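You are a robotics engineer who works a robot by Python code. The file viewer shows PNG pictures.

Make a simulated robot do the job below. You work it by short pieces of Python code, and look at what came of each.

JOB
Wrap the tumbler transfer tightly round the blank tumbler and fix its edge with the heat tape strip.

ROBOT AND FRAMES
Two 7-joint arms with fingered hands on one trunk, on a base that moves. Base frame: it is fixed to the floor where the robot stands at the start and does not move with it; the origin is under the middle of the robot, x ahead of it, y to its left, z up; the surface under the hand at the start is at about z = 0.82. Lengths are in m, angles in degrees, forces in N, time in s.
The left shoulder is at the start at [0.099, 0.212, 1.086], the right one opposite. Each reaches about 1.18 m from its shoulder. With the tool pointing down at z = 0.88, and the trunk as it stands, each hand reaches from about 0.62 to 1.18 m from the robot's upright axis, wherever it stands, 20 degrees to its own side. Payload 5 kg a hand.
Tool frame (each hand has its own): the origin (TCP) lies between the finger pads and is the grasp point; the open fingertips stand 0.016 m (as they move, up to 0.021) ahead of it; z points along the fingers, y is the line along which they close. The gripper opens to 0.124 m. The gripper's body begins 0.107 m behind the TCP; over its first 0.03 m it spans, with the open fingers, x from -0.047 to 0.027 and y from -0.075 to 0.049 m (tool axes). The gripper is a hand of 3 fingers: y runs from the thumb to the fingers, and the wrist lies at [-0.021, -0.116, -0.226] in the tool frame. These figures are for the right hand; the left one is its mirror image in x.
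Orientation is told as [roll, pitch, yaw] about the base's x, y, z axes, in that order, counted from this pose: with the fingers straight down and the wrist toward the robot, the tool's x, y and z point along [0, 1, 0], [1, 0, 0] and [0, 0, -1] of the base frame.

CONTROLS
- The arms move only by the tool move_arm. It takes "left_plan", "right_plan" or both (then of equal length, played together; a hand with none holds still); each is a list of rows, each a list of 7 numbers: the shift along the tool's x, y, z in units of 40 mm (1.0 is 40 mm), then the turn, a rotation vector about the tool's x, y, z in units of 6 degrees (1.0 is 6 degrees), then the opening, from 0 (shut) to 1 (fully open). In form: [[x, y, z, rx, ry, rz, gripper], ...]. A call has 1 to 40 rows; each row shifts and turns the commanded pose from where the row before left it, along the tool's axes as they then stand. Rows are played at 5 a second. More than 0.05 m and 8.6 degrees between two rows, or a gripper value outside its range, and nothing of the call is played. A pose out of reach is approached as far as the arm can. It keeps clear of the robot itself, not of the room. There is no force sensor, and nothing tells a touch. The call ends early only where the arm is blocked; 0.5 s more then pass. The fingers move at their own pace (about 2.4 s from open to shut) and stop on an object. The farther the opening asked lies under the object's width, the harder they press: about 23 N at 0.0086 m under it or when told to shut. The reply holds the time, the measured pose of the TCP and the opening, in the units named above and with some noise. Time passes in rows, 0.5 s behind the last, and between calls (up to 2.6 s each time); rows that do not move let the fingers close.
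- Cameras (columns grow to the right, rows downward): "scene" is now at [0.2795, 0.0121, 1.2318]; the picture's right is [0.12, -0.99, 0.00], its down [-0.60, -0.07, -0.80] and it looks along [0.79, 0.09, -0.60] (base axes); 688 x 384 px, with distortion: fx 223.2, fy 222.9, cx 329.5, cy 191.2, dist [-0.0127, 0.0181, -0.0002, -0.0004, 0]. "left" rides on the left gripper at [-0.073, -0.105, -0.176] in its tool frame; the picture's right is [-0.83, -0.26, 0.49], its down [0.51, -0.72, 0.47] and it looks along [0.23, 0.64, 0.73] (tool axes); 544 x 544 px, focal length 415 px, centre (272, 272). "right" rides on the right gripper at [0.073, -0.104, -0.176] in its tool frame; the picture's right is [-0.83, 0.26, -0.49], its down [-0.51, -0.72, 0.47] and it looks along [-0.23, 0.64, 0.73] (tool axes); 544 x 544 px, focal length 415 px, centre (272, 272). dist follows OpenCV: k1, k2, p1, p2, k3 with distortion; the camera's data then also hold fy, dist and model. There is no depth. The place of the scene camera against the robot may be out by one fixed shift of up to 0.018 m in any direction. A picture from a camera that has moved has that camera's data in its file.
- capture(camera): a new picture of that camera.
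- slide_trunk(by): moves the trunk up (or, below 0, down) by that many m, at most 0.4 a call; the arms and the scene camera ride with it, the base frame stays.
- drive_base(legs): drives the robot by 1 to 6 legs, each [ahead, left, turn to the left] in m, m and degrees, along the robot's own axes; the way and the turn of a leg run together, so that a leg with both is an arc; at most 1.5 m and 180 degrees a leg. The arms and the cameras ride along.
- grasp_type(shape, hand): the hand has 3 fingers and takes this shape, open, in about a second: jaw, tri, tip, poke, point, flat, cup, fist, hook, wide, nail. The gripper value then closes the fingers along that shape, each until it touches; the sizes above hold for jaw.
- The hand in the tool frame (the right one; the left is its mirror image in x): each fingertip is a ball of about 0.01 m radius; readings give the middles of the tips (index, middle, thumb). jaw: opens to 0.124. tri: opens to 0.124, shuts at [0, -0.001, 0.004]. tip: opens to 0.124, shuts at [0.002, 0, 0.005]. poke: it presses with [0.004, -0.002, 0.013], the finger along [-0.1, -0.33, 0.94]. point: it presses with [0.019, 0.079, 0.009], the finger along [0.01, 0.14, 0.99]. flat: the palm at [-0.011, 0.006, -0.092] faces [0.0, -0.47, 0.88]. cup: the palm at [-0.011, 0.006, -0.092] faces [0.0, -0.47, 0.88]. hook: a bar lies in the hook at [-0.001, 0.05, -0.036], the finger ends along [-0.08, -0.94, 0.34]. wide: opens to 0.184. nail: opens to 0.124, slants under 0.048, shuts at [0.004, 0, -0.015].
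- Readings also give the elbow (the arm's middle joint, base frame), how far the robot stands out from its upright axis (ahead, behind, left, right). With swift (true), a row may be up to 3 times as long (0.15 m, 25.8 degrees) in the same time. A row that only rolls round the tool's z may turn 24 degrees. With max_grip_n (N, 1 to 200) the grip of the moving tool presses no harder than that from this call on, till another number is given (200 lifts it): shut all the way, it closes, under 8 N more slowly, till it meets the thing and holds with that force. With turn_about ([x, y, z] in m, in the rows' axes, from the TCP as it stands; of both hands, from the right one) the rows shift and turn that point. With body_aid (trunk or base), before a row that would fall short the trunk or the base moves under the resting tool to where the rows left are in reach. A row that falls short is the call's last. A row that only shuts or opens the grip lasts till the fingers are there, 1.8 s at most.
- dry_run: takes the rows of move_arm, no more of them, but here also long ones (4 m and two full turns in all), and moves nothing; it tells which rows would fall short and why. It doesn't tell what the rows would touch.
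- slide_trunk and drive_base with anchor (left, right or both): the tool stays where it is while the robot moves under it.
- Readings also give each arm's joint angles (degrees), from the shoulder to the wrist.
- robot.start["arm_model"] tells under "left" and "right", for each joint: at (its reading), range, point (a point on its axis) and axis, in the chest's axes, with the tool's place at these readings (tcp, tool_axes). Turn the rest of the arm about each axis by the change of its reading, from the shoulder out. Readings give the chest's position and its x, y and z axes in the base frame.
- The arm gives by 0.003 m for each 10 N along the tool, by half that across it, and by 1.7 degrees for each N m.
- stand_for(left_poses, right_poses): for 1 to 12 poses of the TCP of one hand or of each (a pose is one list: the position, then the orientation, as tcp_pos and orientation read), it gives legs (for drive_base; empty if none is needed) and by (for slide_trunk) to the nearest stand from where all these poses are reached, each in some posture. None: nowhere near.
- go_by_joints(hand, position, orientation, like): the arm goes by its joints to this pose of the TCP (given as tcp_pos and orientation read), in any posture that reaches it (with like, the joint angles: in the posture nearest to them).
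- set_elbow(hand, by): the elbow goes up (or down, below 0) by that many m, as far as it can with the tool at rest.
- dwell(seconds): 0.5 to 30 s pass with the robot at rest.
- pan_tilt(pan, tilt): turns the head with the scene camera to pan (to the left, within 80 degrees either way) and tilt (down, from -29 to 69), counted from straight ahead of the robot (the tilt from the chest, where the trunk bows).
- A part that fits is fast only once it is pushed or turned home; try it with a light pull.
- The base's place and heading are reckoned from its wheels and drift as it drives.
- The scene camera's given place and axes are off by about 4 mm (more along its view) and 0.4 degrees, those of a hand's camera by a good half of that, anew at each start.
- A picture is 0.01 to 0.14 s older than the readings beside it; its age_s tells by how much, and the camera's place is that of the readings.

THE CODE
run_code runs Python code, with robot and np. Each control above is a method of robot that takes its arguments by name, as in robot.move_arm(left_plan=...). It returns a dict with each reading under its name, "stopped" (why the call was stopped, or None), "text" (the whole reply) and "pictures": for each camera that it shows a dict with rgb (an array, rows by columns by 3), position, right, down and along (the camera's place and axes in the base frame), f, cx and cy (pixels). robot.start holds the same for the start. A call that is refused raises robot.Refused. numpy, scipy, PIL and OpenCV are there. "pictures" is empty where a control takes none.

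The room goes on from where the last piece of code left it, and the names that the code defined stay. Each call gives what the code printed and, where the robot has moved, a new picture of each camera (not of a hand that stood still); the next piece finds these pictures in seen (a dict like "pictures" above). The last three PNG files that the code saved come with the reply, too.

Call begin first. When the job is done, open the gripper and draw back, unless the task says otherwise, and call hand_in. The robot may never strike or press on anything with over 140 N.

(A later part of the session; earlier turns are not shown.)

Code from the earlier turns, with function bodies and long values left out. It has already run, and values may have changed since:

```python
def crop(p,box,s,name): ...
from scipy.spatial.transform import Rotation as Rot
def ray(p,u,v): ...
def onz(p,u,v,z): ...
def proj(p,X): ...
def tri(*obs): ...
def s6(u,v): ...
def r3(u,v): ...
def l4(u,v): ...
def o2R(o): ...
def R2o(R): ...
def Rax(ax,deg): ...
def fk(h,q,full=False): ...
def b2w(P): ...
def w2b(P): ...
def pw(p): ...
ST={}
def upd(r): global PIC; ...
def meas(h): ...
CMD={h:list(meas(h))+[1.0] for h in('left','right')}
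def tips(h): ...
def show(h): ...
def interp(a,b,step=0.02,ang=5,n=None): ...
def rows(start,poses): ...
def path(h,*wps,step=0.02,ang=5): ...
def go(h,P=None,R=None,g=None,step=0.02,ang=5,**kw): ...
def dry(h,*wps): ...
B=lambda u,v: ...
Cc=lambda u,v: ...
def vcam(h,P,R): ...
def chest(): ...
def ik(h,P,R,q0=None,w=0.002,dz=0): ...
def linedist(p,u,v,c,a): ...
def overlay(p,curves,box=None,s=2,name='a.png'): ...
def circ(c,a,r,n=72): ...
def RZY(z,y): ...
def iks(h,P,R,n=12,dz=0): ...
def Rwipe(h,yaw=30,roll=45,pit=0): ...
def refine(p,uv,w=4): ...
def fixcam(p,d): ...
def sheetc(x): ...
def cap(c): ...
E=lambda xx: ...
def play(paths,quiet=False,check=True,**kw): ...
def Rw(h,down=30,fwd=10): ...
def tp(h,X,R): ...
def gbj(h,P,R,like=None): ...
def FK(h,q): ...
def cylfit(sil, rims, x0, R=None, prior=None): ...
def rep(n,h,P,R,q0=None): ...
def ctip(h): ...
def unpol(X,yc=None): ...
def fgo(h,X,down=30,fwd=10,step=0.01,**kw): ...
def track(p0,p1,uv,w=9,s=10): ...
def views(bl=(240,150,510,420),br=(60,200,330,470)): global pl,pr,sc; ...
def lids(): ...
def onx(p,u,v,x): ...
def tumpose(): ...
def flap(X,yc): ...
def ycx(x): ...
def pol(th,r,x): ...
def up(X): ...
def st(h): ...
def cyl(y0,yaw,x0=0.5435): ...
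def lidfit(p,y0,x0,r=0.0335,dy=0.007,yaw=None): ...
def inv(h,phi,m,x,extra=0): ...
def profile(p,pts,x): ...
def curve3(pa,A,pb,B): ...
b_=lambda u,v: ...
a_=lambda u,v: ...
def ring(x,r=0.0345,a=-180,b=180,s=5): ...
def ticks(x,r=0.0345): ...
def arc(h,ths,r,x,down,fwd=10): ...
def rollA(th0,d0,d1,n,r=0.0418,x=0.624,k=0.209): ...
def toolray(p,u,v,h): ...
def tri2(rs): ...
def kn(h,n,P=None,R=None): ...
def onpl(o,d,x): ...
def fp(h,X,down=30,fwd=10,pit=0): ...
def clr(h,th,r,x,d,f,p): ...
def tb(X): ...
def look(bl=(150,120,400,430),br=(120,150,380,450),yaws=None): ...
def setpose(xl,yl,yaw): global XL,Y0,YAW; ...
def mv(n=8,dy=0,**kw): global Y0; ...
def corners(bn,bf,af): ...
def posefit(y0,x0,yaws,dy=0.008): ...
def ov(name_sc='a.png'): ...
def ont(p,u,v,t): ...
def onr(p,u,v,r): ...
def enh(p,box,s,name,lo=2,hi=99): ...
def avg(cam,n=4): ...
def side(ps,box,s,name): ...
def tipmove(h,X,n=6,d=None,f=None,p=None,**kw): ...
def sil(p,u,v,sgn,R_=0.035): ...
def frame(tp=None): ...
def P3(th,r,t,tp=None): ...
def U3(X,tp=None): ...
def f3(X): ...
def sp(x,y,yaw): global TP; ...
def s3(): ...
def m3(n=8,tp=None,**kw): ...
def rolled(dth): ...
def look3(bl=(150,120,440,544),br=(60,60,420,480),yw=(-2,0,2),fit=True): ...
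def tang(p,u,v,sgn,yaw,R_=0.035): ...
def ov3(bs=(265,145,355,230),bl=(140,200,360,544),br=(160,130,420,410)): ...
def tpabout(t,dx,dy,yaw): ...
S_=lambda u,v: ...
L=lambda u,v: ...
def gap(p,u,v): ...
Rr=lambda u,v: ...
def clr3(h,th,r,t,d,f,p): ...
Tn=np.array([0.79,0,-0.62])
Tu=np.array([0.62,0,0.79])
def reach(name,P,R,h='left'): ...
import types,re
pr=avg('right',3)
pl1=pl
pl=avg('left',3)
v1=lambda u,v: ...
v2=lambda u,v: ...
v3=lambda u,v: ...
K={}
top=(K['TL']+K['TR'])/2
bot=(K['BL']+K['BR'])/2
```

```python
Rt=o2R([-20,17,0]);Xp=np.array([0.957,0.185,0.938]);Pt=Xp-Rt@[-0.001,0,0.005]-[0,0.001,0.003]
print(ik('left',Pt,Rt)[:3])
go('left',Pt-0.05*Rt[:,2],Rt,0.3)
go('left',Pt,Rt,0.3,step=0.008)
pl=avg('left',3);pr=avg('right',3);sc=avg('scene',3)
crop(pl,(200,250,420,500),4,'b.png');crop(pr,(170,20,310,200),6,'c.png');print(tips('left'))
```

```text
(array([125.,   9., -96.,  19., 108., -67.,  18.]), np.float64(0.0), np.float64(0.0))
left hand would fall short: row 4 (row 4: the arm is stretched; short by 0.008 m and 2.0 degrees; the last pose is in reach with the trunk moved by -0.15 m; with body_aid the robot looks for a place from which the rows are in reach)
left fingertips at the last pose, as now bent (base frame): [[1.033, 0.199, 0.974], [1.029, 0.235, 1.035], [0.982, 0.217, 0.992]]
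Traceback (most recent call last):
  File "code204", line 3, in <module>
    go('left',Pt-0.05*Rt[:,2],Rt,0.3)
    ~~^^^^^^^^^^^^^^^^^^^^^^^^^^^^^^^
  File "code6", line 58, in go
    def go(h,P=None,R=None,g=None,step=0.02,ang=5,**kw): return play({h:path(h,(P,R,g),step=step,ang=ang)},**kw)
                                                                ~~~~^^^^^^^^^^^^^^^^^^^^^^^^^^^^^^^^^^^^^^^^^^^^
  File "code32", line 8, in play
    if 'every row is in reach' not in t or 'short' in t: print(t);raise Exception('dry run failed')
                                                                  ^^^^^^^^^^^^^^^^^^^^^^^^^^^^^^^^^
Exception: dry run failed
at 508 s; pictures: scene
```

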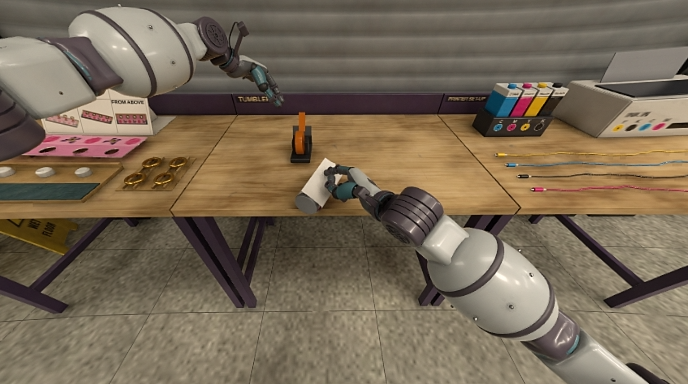

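```python
Rt=o2R([-24,14,0]);Xp=np.array([0.956,0.185,0.938]);Pt=Xp-Rt@[-0.001,0,0.005]-[0,0.001,0.003]
print(ik('left',Pt,Rt)[:3])
go('left',Pt+[0.003,0.04,0.03],Rt,0.3)
go('left',Pt,Rt,0.3,step=0.008)
pl=avg('left',3);pr=avg('right',3);sc=avg('scene',3)
crop(pl,(200,250,420,500),4,'b.png');crop(pr,(170,20,310,200),6,'c.png');print(tips('left'))
```

```text
(array([125.,  16., -96.,  32., 108., -60.,  24.]), np.float64(0.0), np.float64(0.0))
left P [0.9625 0.2277 0.9723] o [-23.4  13.8   0.3] gap 0.0394 err mm [2.4 0.7 3.3] deg 0.6 q [127.1, 16.8, -94.1, 29.7, 108.2, -63.4, 21.2] elb [0.46  0.404 1.175]
left P [0.9568 0.1889 0.9428] o [-23.4  13.7   0.3] gap 0.0394 err mm [-0.2  1.9  3.8] deg 0.7 q [125.3, 16.2, -94.2, 33.4, 105.8, -60.4, 25.4] elb [0.462 0.398 1.16 ]
[[0.9827 0.1866 0.9321]
 [0.9638 0.2231 0.9895]
 [0.9271 0.1867 0.9476]]
at 512 s; pictures: scene, left, b.png, c.png
```

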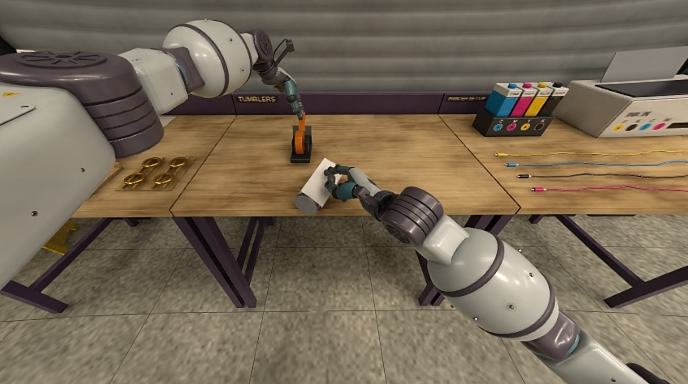

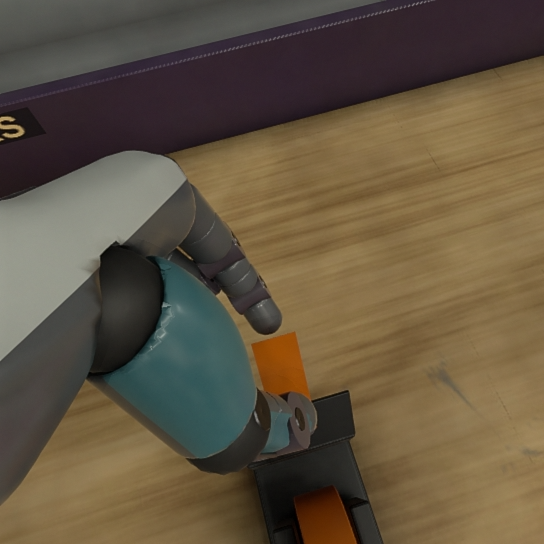

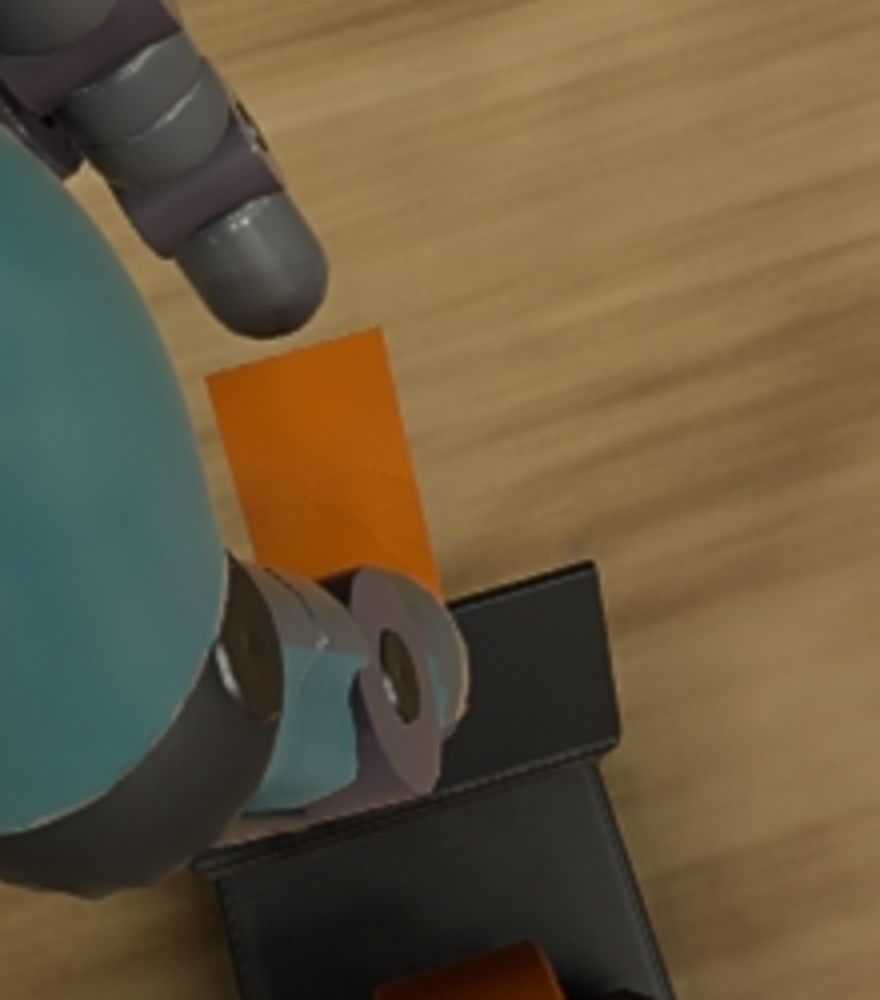

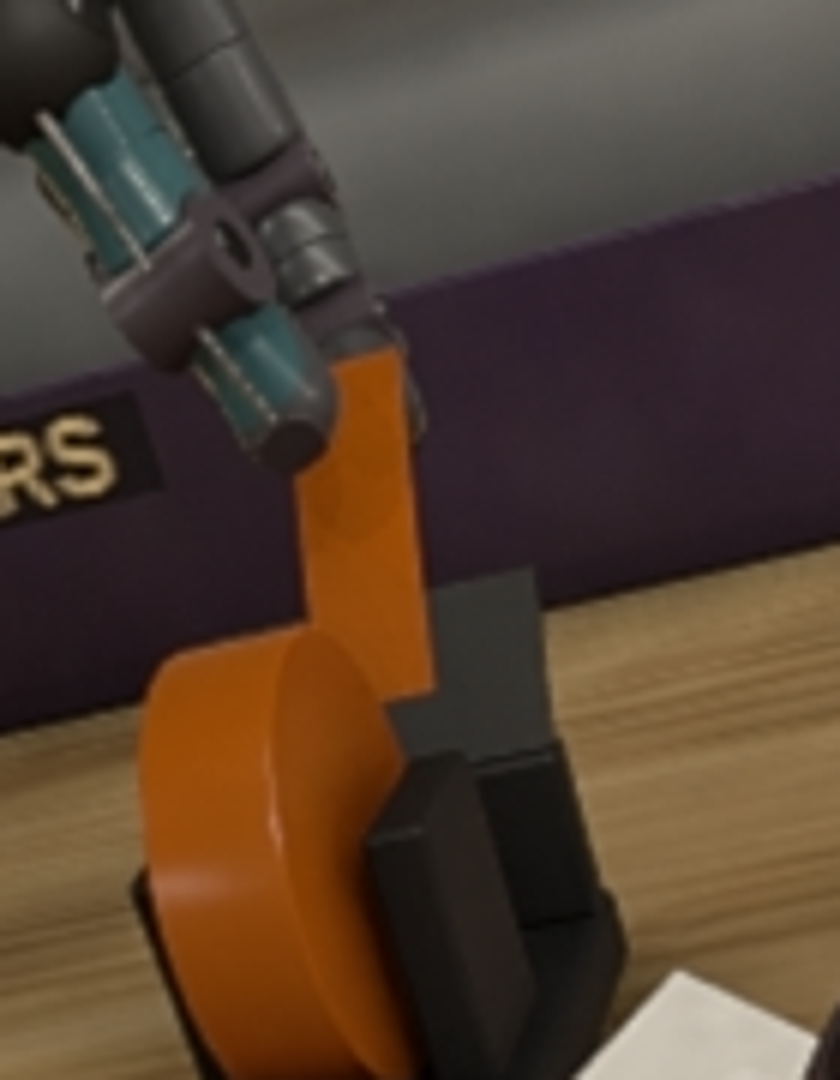

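```python
play({'left':[[Pt,Rt,g] for g in (0.2,0.12,0.06,0.03,0.0,0.0,0.0,0.0)]},max_grip_n=12)
pl=avg('left',3);pr=avg('right',3);sc=avg('scene',3)
crop(pl,(200,250,420,500),4,'b.png');crop(pr,(170,20,310,200),6,'c.png');print(tips('left'),ST['left_fingertips'],ST['left_finger_gap'])
```

```text
left P [0.9569 0.1884 0.9429] o [-23.4  13.8   0.2] gap 0.0056 err mm [-0.1  1.5  3.9] deg 0.6 q [125.3, 16.2, -94.2, 33.3, 105.8, -60.5, 25.4] elb [0.462 0.398 1.16 ]
[[0.9657 0.184  0.9384]
 [0.9667 0.2285 1.0018]
 [0.9475 0.1876 0.9429]] [[-0.0032, 0.0096, 0.0039], [0.0131, -0.0044, -0.0706], [0.0002, -0.0091, 0.0024]] 0.0056
at 516 s; pictures: scene, left, b.png, c.png
```

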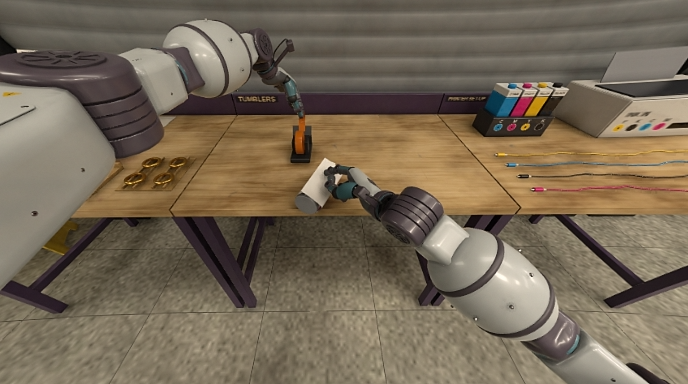

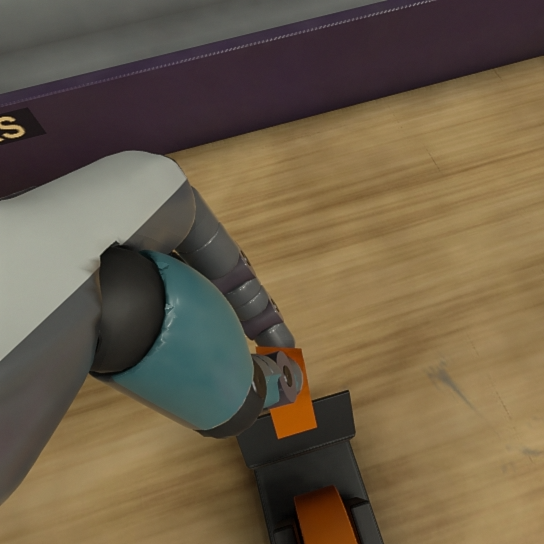

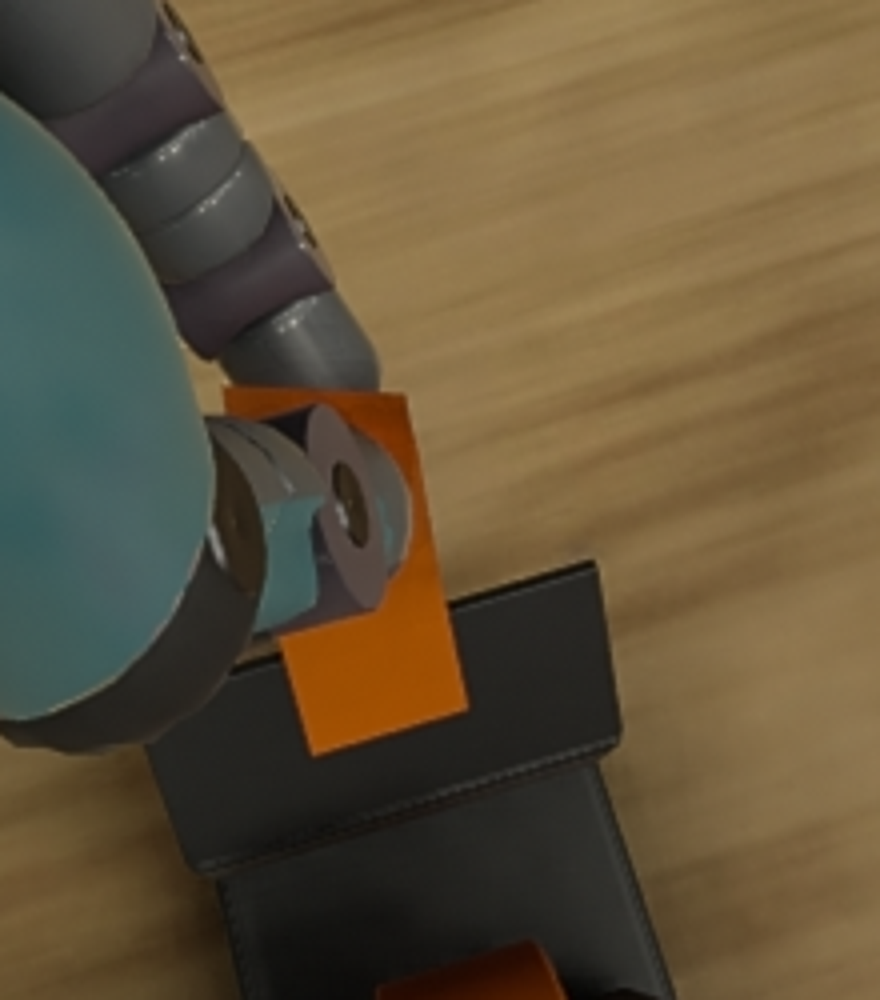

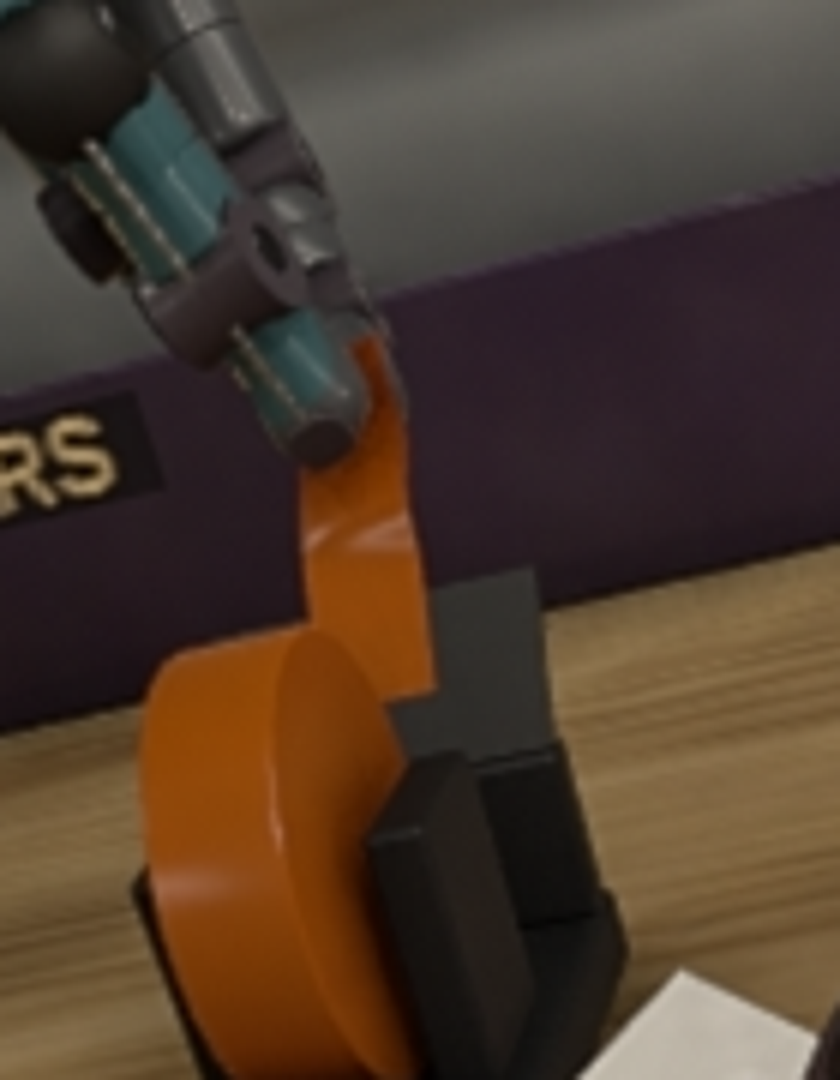

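```python
Rt2=o2R([-24,4,0]);Rt3=o2R([-24,-2,0])
p=path('left',(Pt+[-0.018,0,0.007],Rt2,0),(Pt+[-0.032,0,0.012],Rt3,0),step=0.003)
play({'left':p})
pl=avg('left',2);pr=avg('right',2)
crop(pl,(200,250,420,500),4,'b.png');crop(pr,(170,20,310,260),5,'c.png')
```

```text
left P [0.9255 0.1888 0.952 ] o [-23.1  -2.3   0.2] gap 0.0047 err mm [0.5 1.8 1. ] deg 1.0 q [131.3, 30.7, -105.1, 65.9, 91.6, -38.6, 46.8] elb [0.417 0.515 1.194]
at 519 s; pictures: scene, left, b.png, c.png
```

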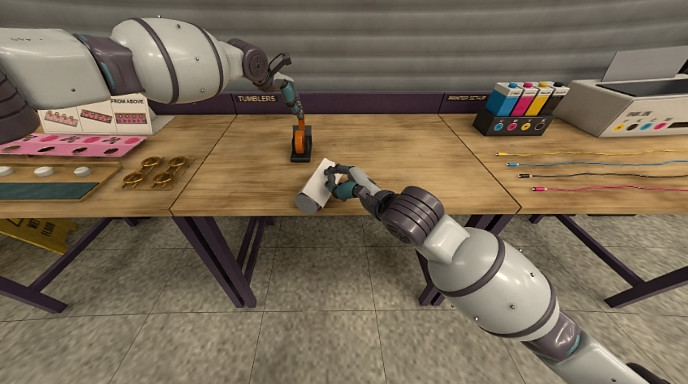

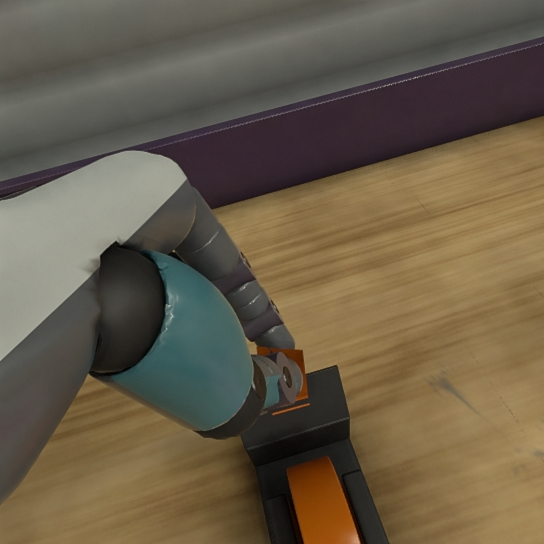

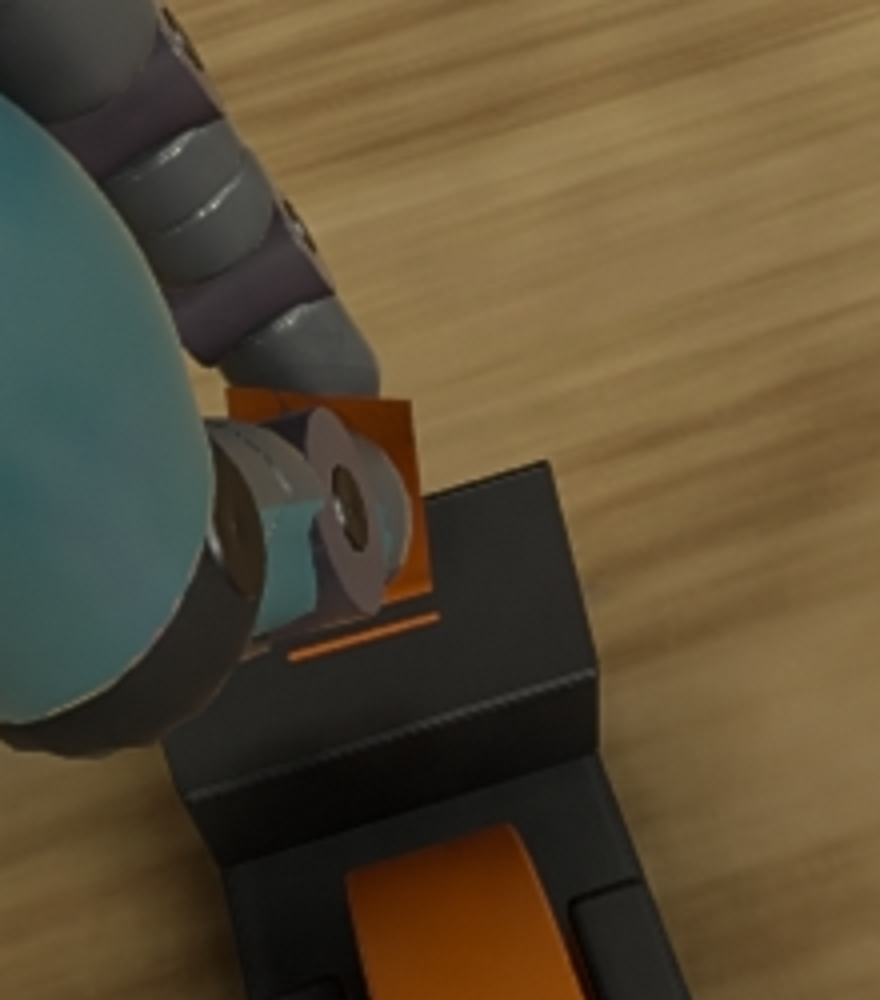

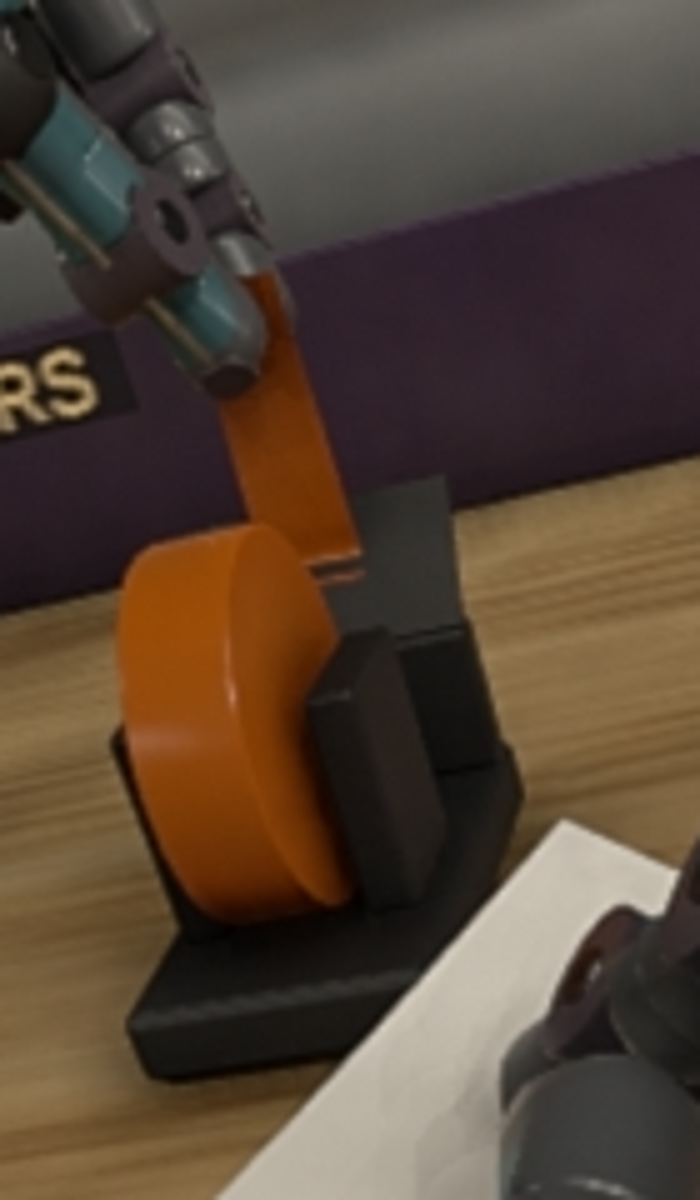

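```python
p=path('left',(Pt+[-0.044,0,0.020],o2R([-24,-6,0]),0),(Pt+[-0.048,0,0.032],None,0),step=0.002)
play({'left':p})
go('left',Pt+[-0.05,0,0.06],step=0.008)
pl=avg('left',2);pr=avg('right',2)
crop(pl,(200,250,420,500),4,'b.png');crop(pr,(150,0,310,260),4.5,'c.png')
```

```text
left P [0.911  0.1889 0.9725] o [-23.2  -6.7   0.3] gap 0.0047 err mm [2.  2.  1.5] deg 1.1 q [133.5, 33.9, -106.3, 73.1, 83.9, -35.8, 54.7] elb [0.402 0.539 1.208]
left P [0.9075 0.1877 1.0009] o [-23.2  -6.7   0.3] gap 0.0047 err mm [0.5 0.7 1.9] deg 1.1 q [134.8, 34.2, -104.9, 73.5, 84.8, -38.1, 53.9] elb [0.4   0.543 1.218]
at 523 s; pictures: scene, left, b.png, c.png
```

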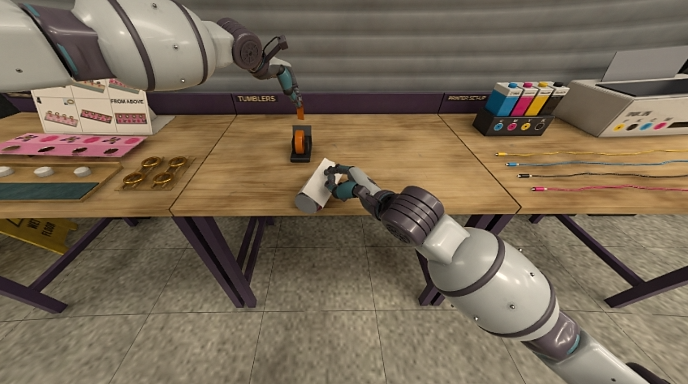

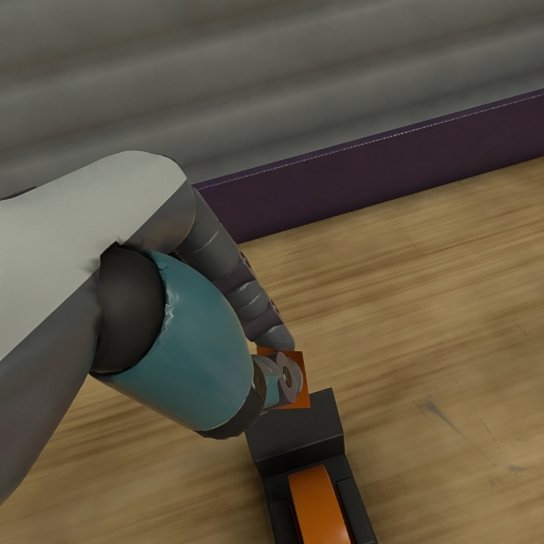

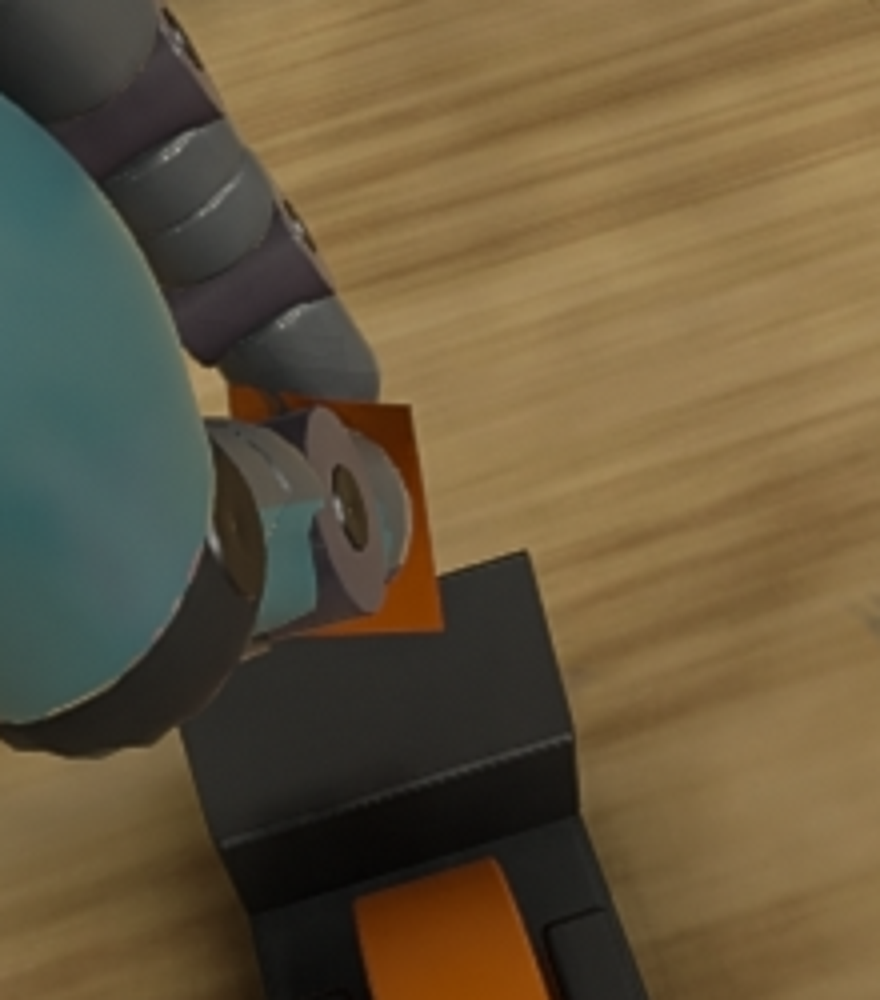

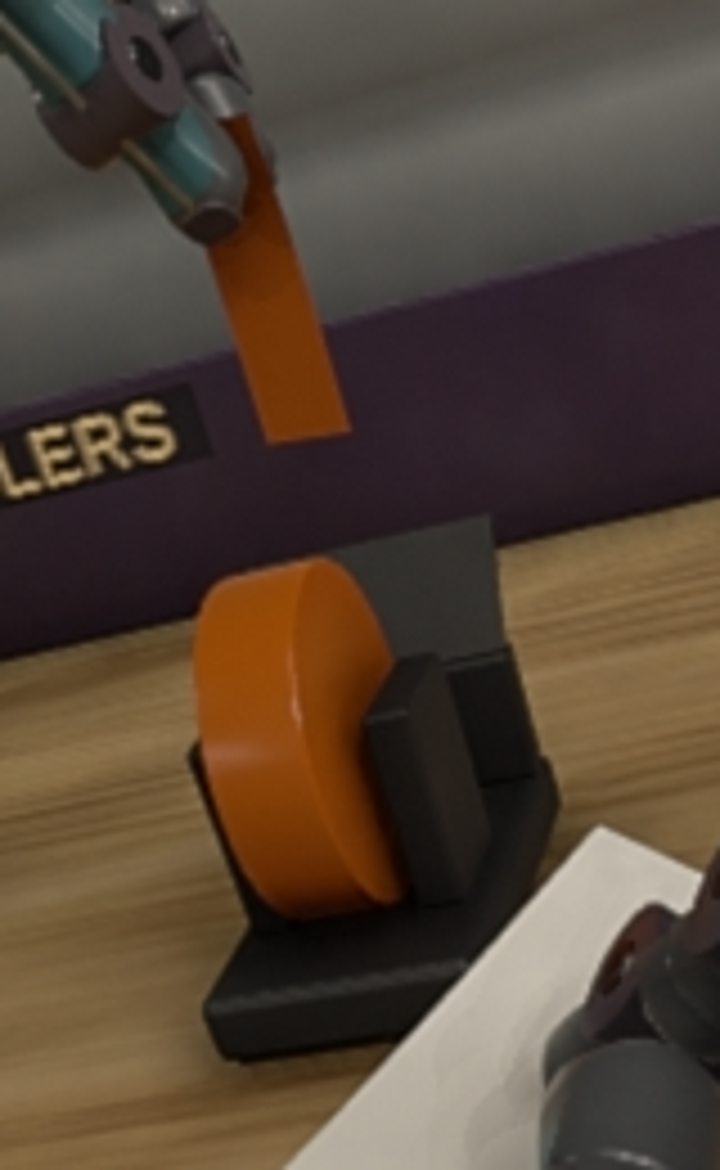

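```python
v1=lambda u,v:(pl,200+u/4,250+v/4);v3=lambda u,v:(pr,150+u/4.5,v/4.5)
Pm,Rm=meas('left')
BR=tri(v1(443,631),v3(351,432));TR=tri(v1(411,405),v3(247,115));print(BR,TR)
BRt=Rm.T@(BR[0]-Pm);TRt=Rm.T@(TR[0]-Pm);print(BRt,TRt,np.linalg.norm(BRt-TRt))
# far-left corner: on right ray, 0.0235 from BR
o_,d_=ray(*v3(268,444));ss=np.linspace(0.2,0.7,5001);X_=o_+ss[:,None]*d_
ul=(BR[0]-TR[0]);ul/=np.linalg.norm(ul)
ol,dl=ray(*v1(310,636));nl=np.cross(dl,ray(*v1(443,631))[1]);nl/=np.linalg.norm(nl)
i=np.argmin(np.abs((X_-ol)@nl));BL=X_[i];print('BL',BL,np.linalg.norm(BL-BR[0]),(BL-BR[0])@ul,Rm.T@(BL-Pm))
print(ST['left_fingertips'])
sc=avg('scene',3);crop(sc,(270,140,385,230),8,'a.png');crop(pr,(100,150,440,480),3.5,'c.png');s3()
print([lidfit(p,0.1455,0.5625,dy=0.006,yaw=-24.5) for p in (pr,sc)])
```

```text
(array([0.9127, 0.172 , 0.9351]), [0.0002, 0.0002]) (array([0.9067, 0.1717, 1.0052]), [0.0, 0.0])
[ 0.0115 -0.0026  0.0668] [-0.0164 -0.0004  0.0023] 0.07036713107525178
BL [0.919  0.1952 0.9361] 0.024084546663577545 -0.0003755990261510598 [0.0327 0.0038 0.0574]
[[-0.0032, 0.0096, 0.0039], [0.0128, -0.0028, -0.0712], [-0.0001, -0.0094, 0.002]]
left cmd (-50.7, 0.2534, 0.3724) meas (-51.4, 0.2323, 0.3073) ori 30.0 -6.0 -4.0 q [134.8, 34.2, -104.9, 73.5, 84.8, -38.1, 53.9]
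right cmd (11.3, 0.0406, 0.1105) meas (13.0, 0.0394, 0.1112) ori 42.0 14.0 0.0 q [58.9, 36.5, -37.8, 128.5, 22.1, -58.8, 83.1]
[(0.567, 0.1475, 0.09), (0.5675, 0.1483, 0.052)]
at 526 s; pictures: a.png, c.png
```

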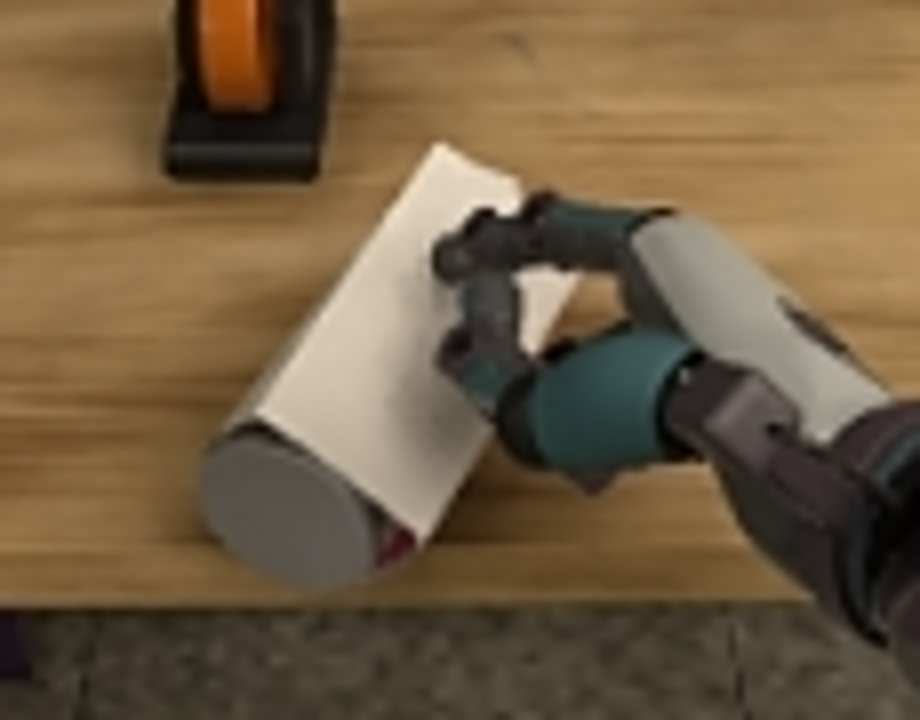

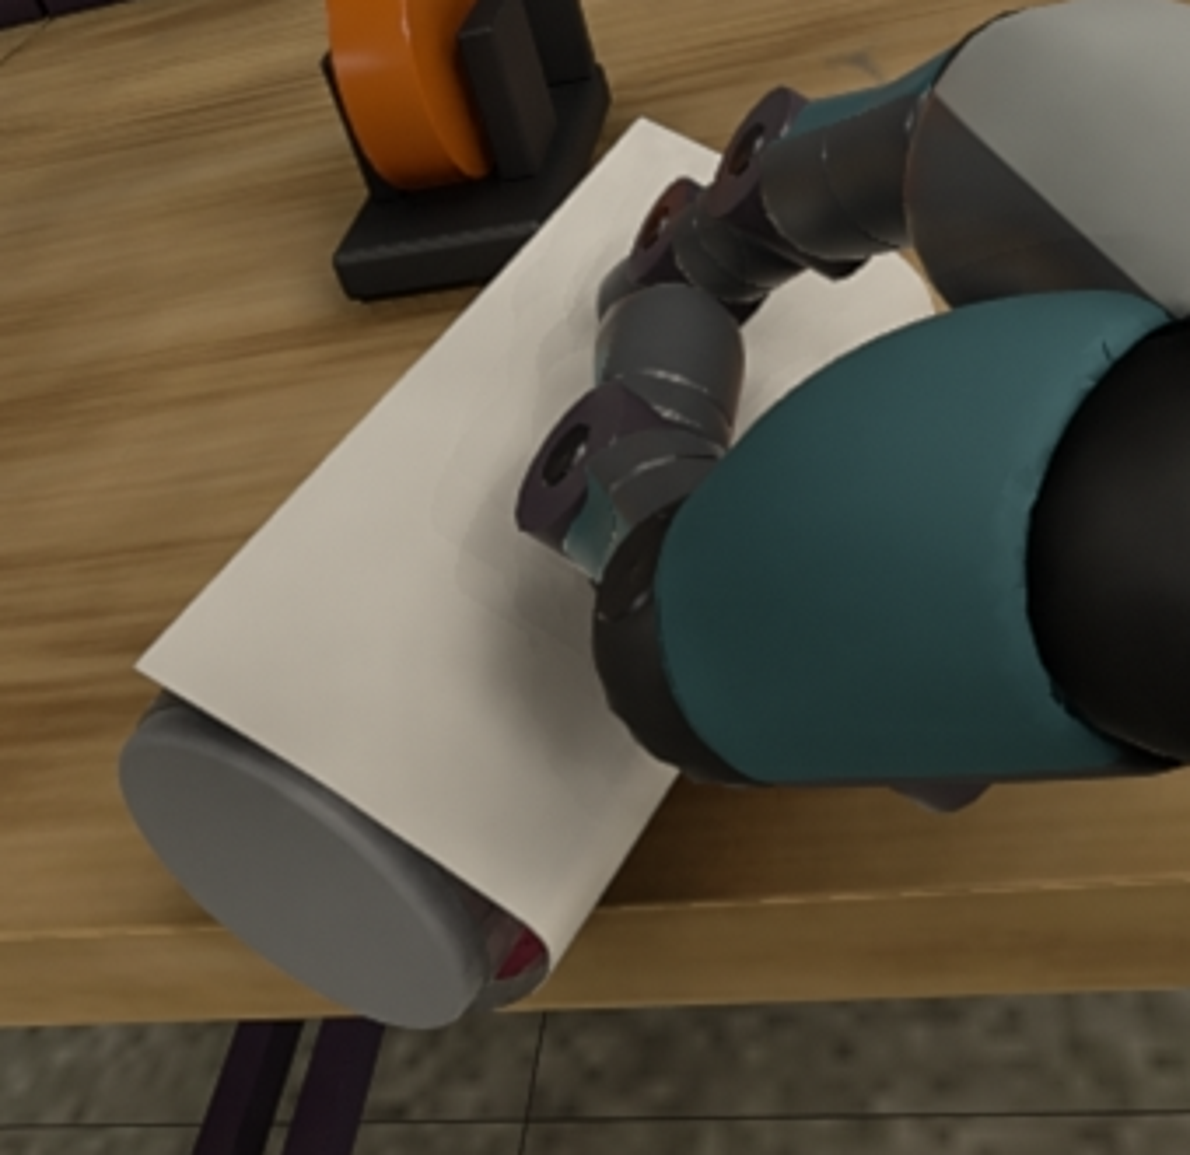

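```python
sp(0.568,0.147,-25)
BLt=Rm.T@(BL-Pm);ut=BRt-TRt;ut/=np.linalg.norm(ut);wt=BLt-BRt;wt-=ut*(wt@ut);wt/=np.linalg.norm(wt);nt=np.cross(ut,wt);nt*=np.sign(nt[1]);Et=(BLt+BRt)/2
print(ut,nt,Et)
def laypose(Xend,tilt,yaw):
    c_,a_,s_=frame([0,0,yaw]);tl=np.radians(tilt);zz=np.array([0,0,1.])
    e_=s_*np.cos(tl)-zz*np.sin(tl);dn_=-(zz*np.cos(tl)+s_*np.sin(tl))
    R_=np.stack([e_,dn_,np.cross(e_,dn_)],1)@np.stack([ut,nt,np.cross(ut,nt)],1).T
    return [np.array(Xend)-R_@Et,R_,0.0]
w=laypose(P3(-20,0.072,0.08),20,-25);print(w[0],R2o(w[1]));reach('hover',w[0],w[1])
w2=laypose(P3(25,0.037,0.08),12,-25);reach('lay',w2[0],w2[1])
mid=[np.array([0.78,0.22,1.03]),Slerp([0,1],Rot.from_matrix([CMD['left'][1],w[1]]))(0.6).as_matrix(),0.0] if 'Slerp' in globals() else None
pth=path('left',mid,w,step=0.03,ang=7);print(len(pth))
print(robot.dry_run(left_plan=rows(CMD['left'],pth))['text'])
```

```text
[ 0.3968 -0.0315  0.9173] [-0.2338  0.963   0.1342] [0.0221 0.0006 0.0621]
[0.6733 0.1918 0.9484] [ 10.8055  63.3995 101.7149]
hover 5
    ([93, 39, -43, 95, 89, -100, 142], [0.34, 0.58, 0.97])
    ([160, 35, -145, 95, 152, -49, 112], [0.34, 0.56, 1.36])
    ([84, 29, -26, 95, 77, -113, 140], [0.35, 0.52, 0.9])
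lay 5
    ([87, 38, -43, 96, 92, -93, 141], [0.33, 0.58, 0.94])
    ([154, 34, -145, 96, 162, -45, 105], [0.36, 0.55, 1.33])
    ([76, 22, -19, 96, 75, -113, 139], [0.32, 0.47, 0.84])
Traceback (most recent call last):
  File "code210", line 12, in <module>
    pth=path('left',mid,w,step=0.03,ang=7);print(len(pth))
  File "code6", line 54, in path
    w=list(w)+[None]*(3-len(w))
      ~~~~^^^
TypeError: 'NoneType' object is not iterable
at 526 s; pictures: none, as the robot has not moved
```

```python
def slerp(Ra,Rb,f): return Ra@Rot.from_rotvec(Rot.from_matrix(Ra.T@Rb).as_rotvec()*f).as_matrix()
mid=[np.array([0.78,0.23,1.03]),slerp(CMD['left'][1],w[1],0.55),0.0]
play({'left':path('left',mid,step=0.03,ang=7)})
r=upd(robot.set_elbow(hand='left',by=-0.15));print(r['stopped'],ST['left_joint angles'],ST['left_elbow'])
play({'left':path('left',w,step=0.025,ang=7)})
pl=avg('left',3);pr=avg('right',3);sc=avg('scene',3)
crop(sc,(270,140,385,230),8,'a.png');crop(pl,(150,200,544,544),3,'b.png');crop(pr,(60,100,440,480),3,'c.png')
```

```text
left P [0.7787 0.2313 1.0321] o [-28.5  36.3  38.7] gap 0.0054 err mm [-1.3  1.3  2.1] deg 0.7 q [141.2, 42.4, -105.2, 83.7, 103.8, -66.0, 95.9] elb [0.356 0.599 1.257]
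None [116.9, 41.0, -66.4, 83.6, 82.6, -86.0, 96.9] [0.5674, 0.7651, 1.1173]
left P [0.672  0.1942 0.95  ] o [ 10.   62.7 101.2] gap 0.0055 err mm [-1.4  2.3  1.6] deg 0.8 q [105.5, 46.1, -63.3, 95.2, 99.2, -87.4, 140.9] elb [0.337 0.625 1.052]
at 533 s; pictures: scene, left, a.png, b.png, c.png
```

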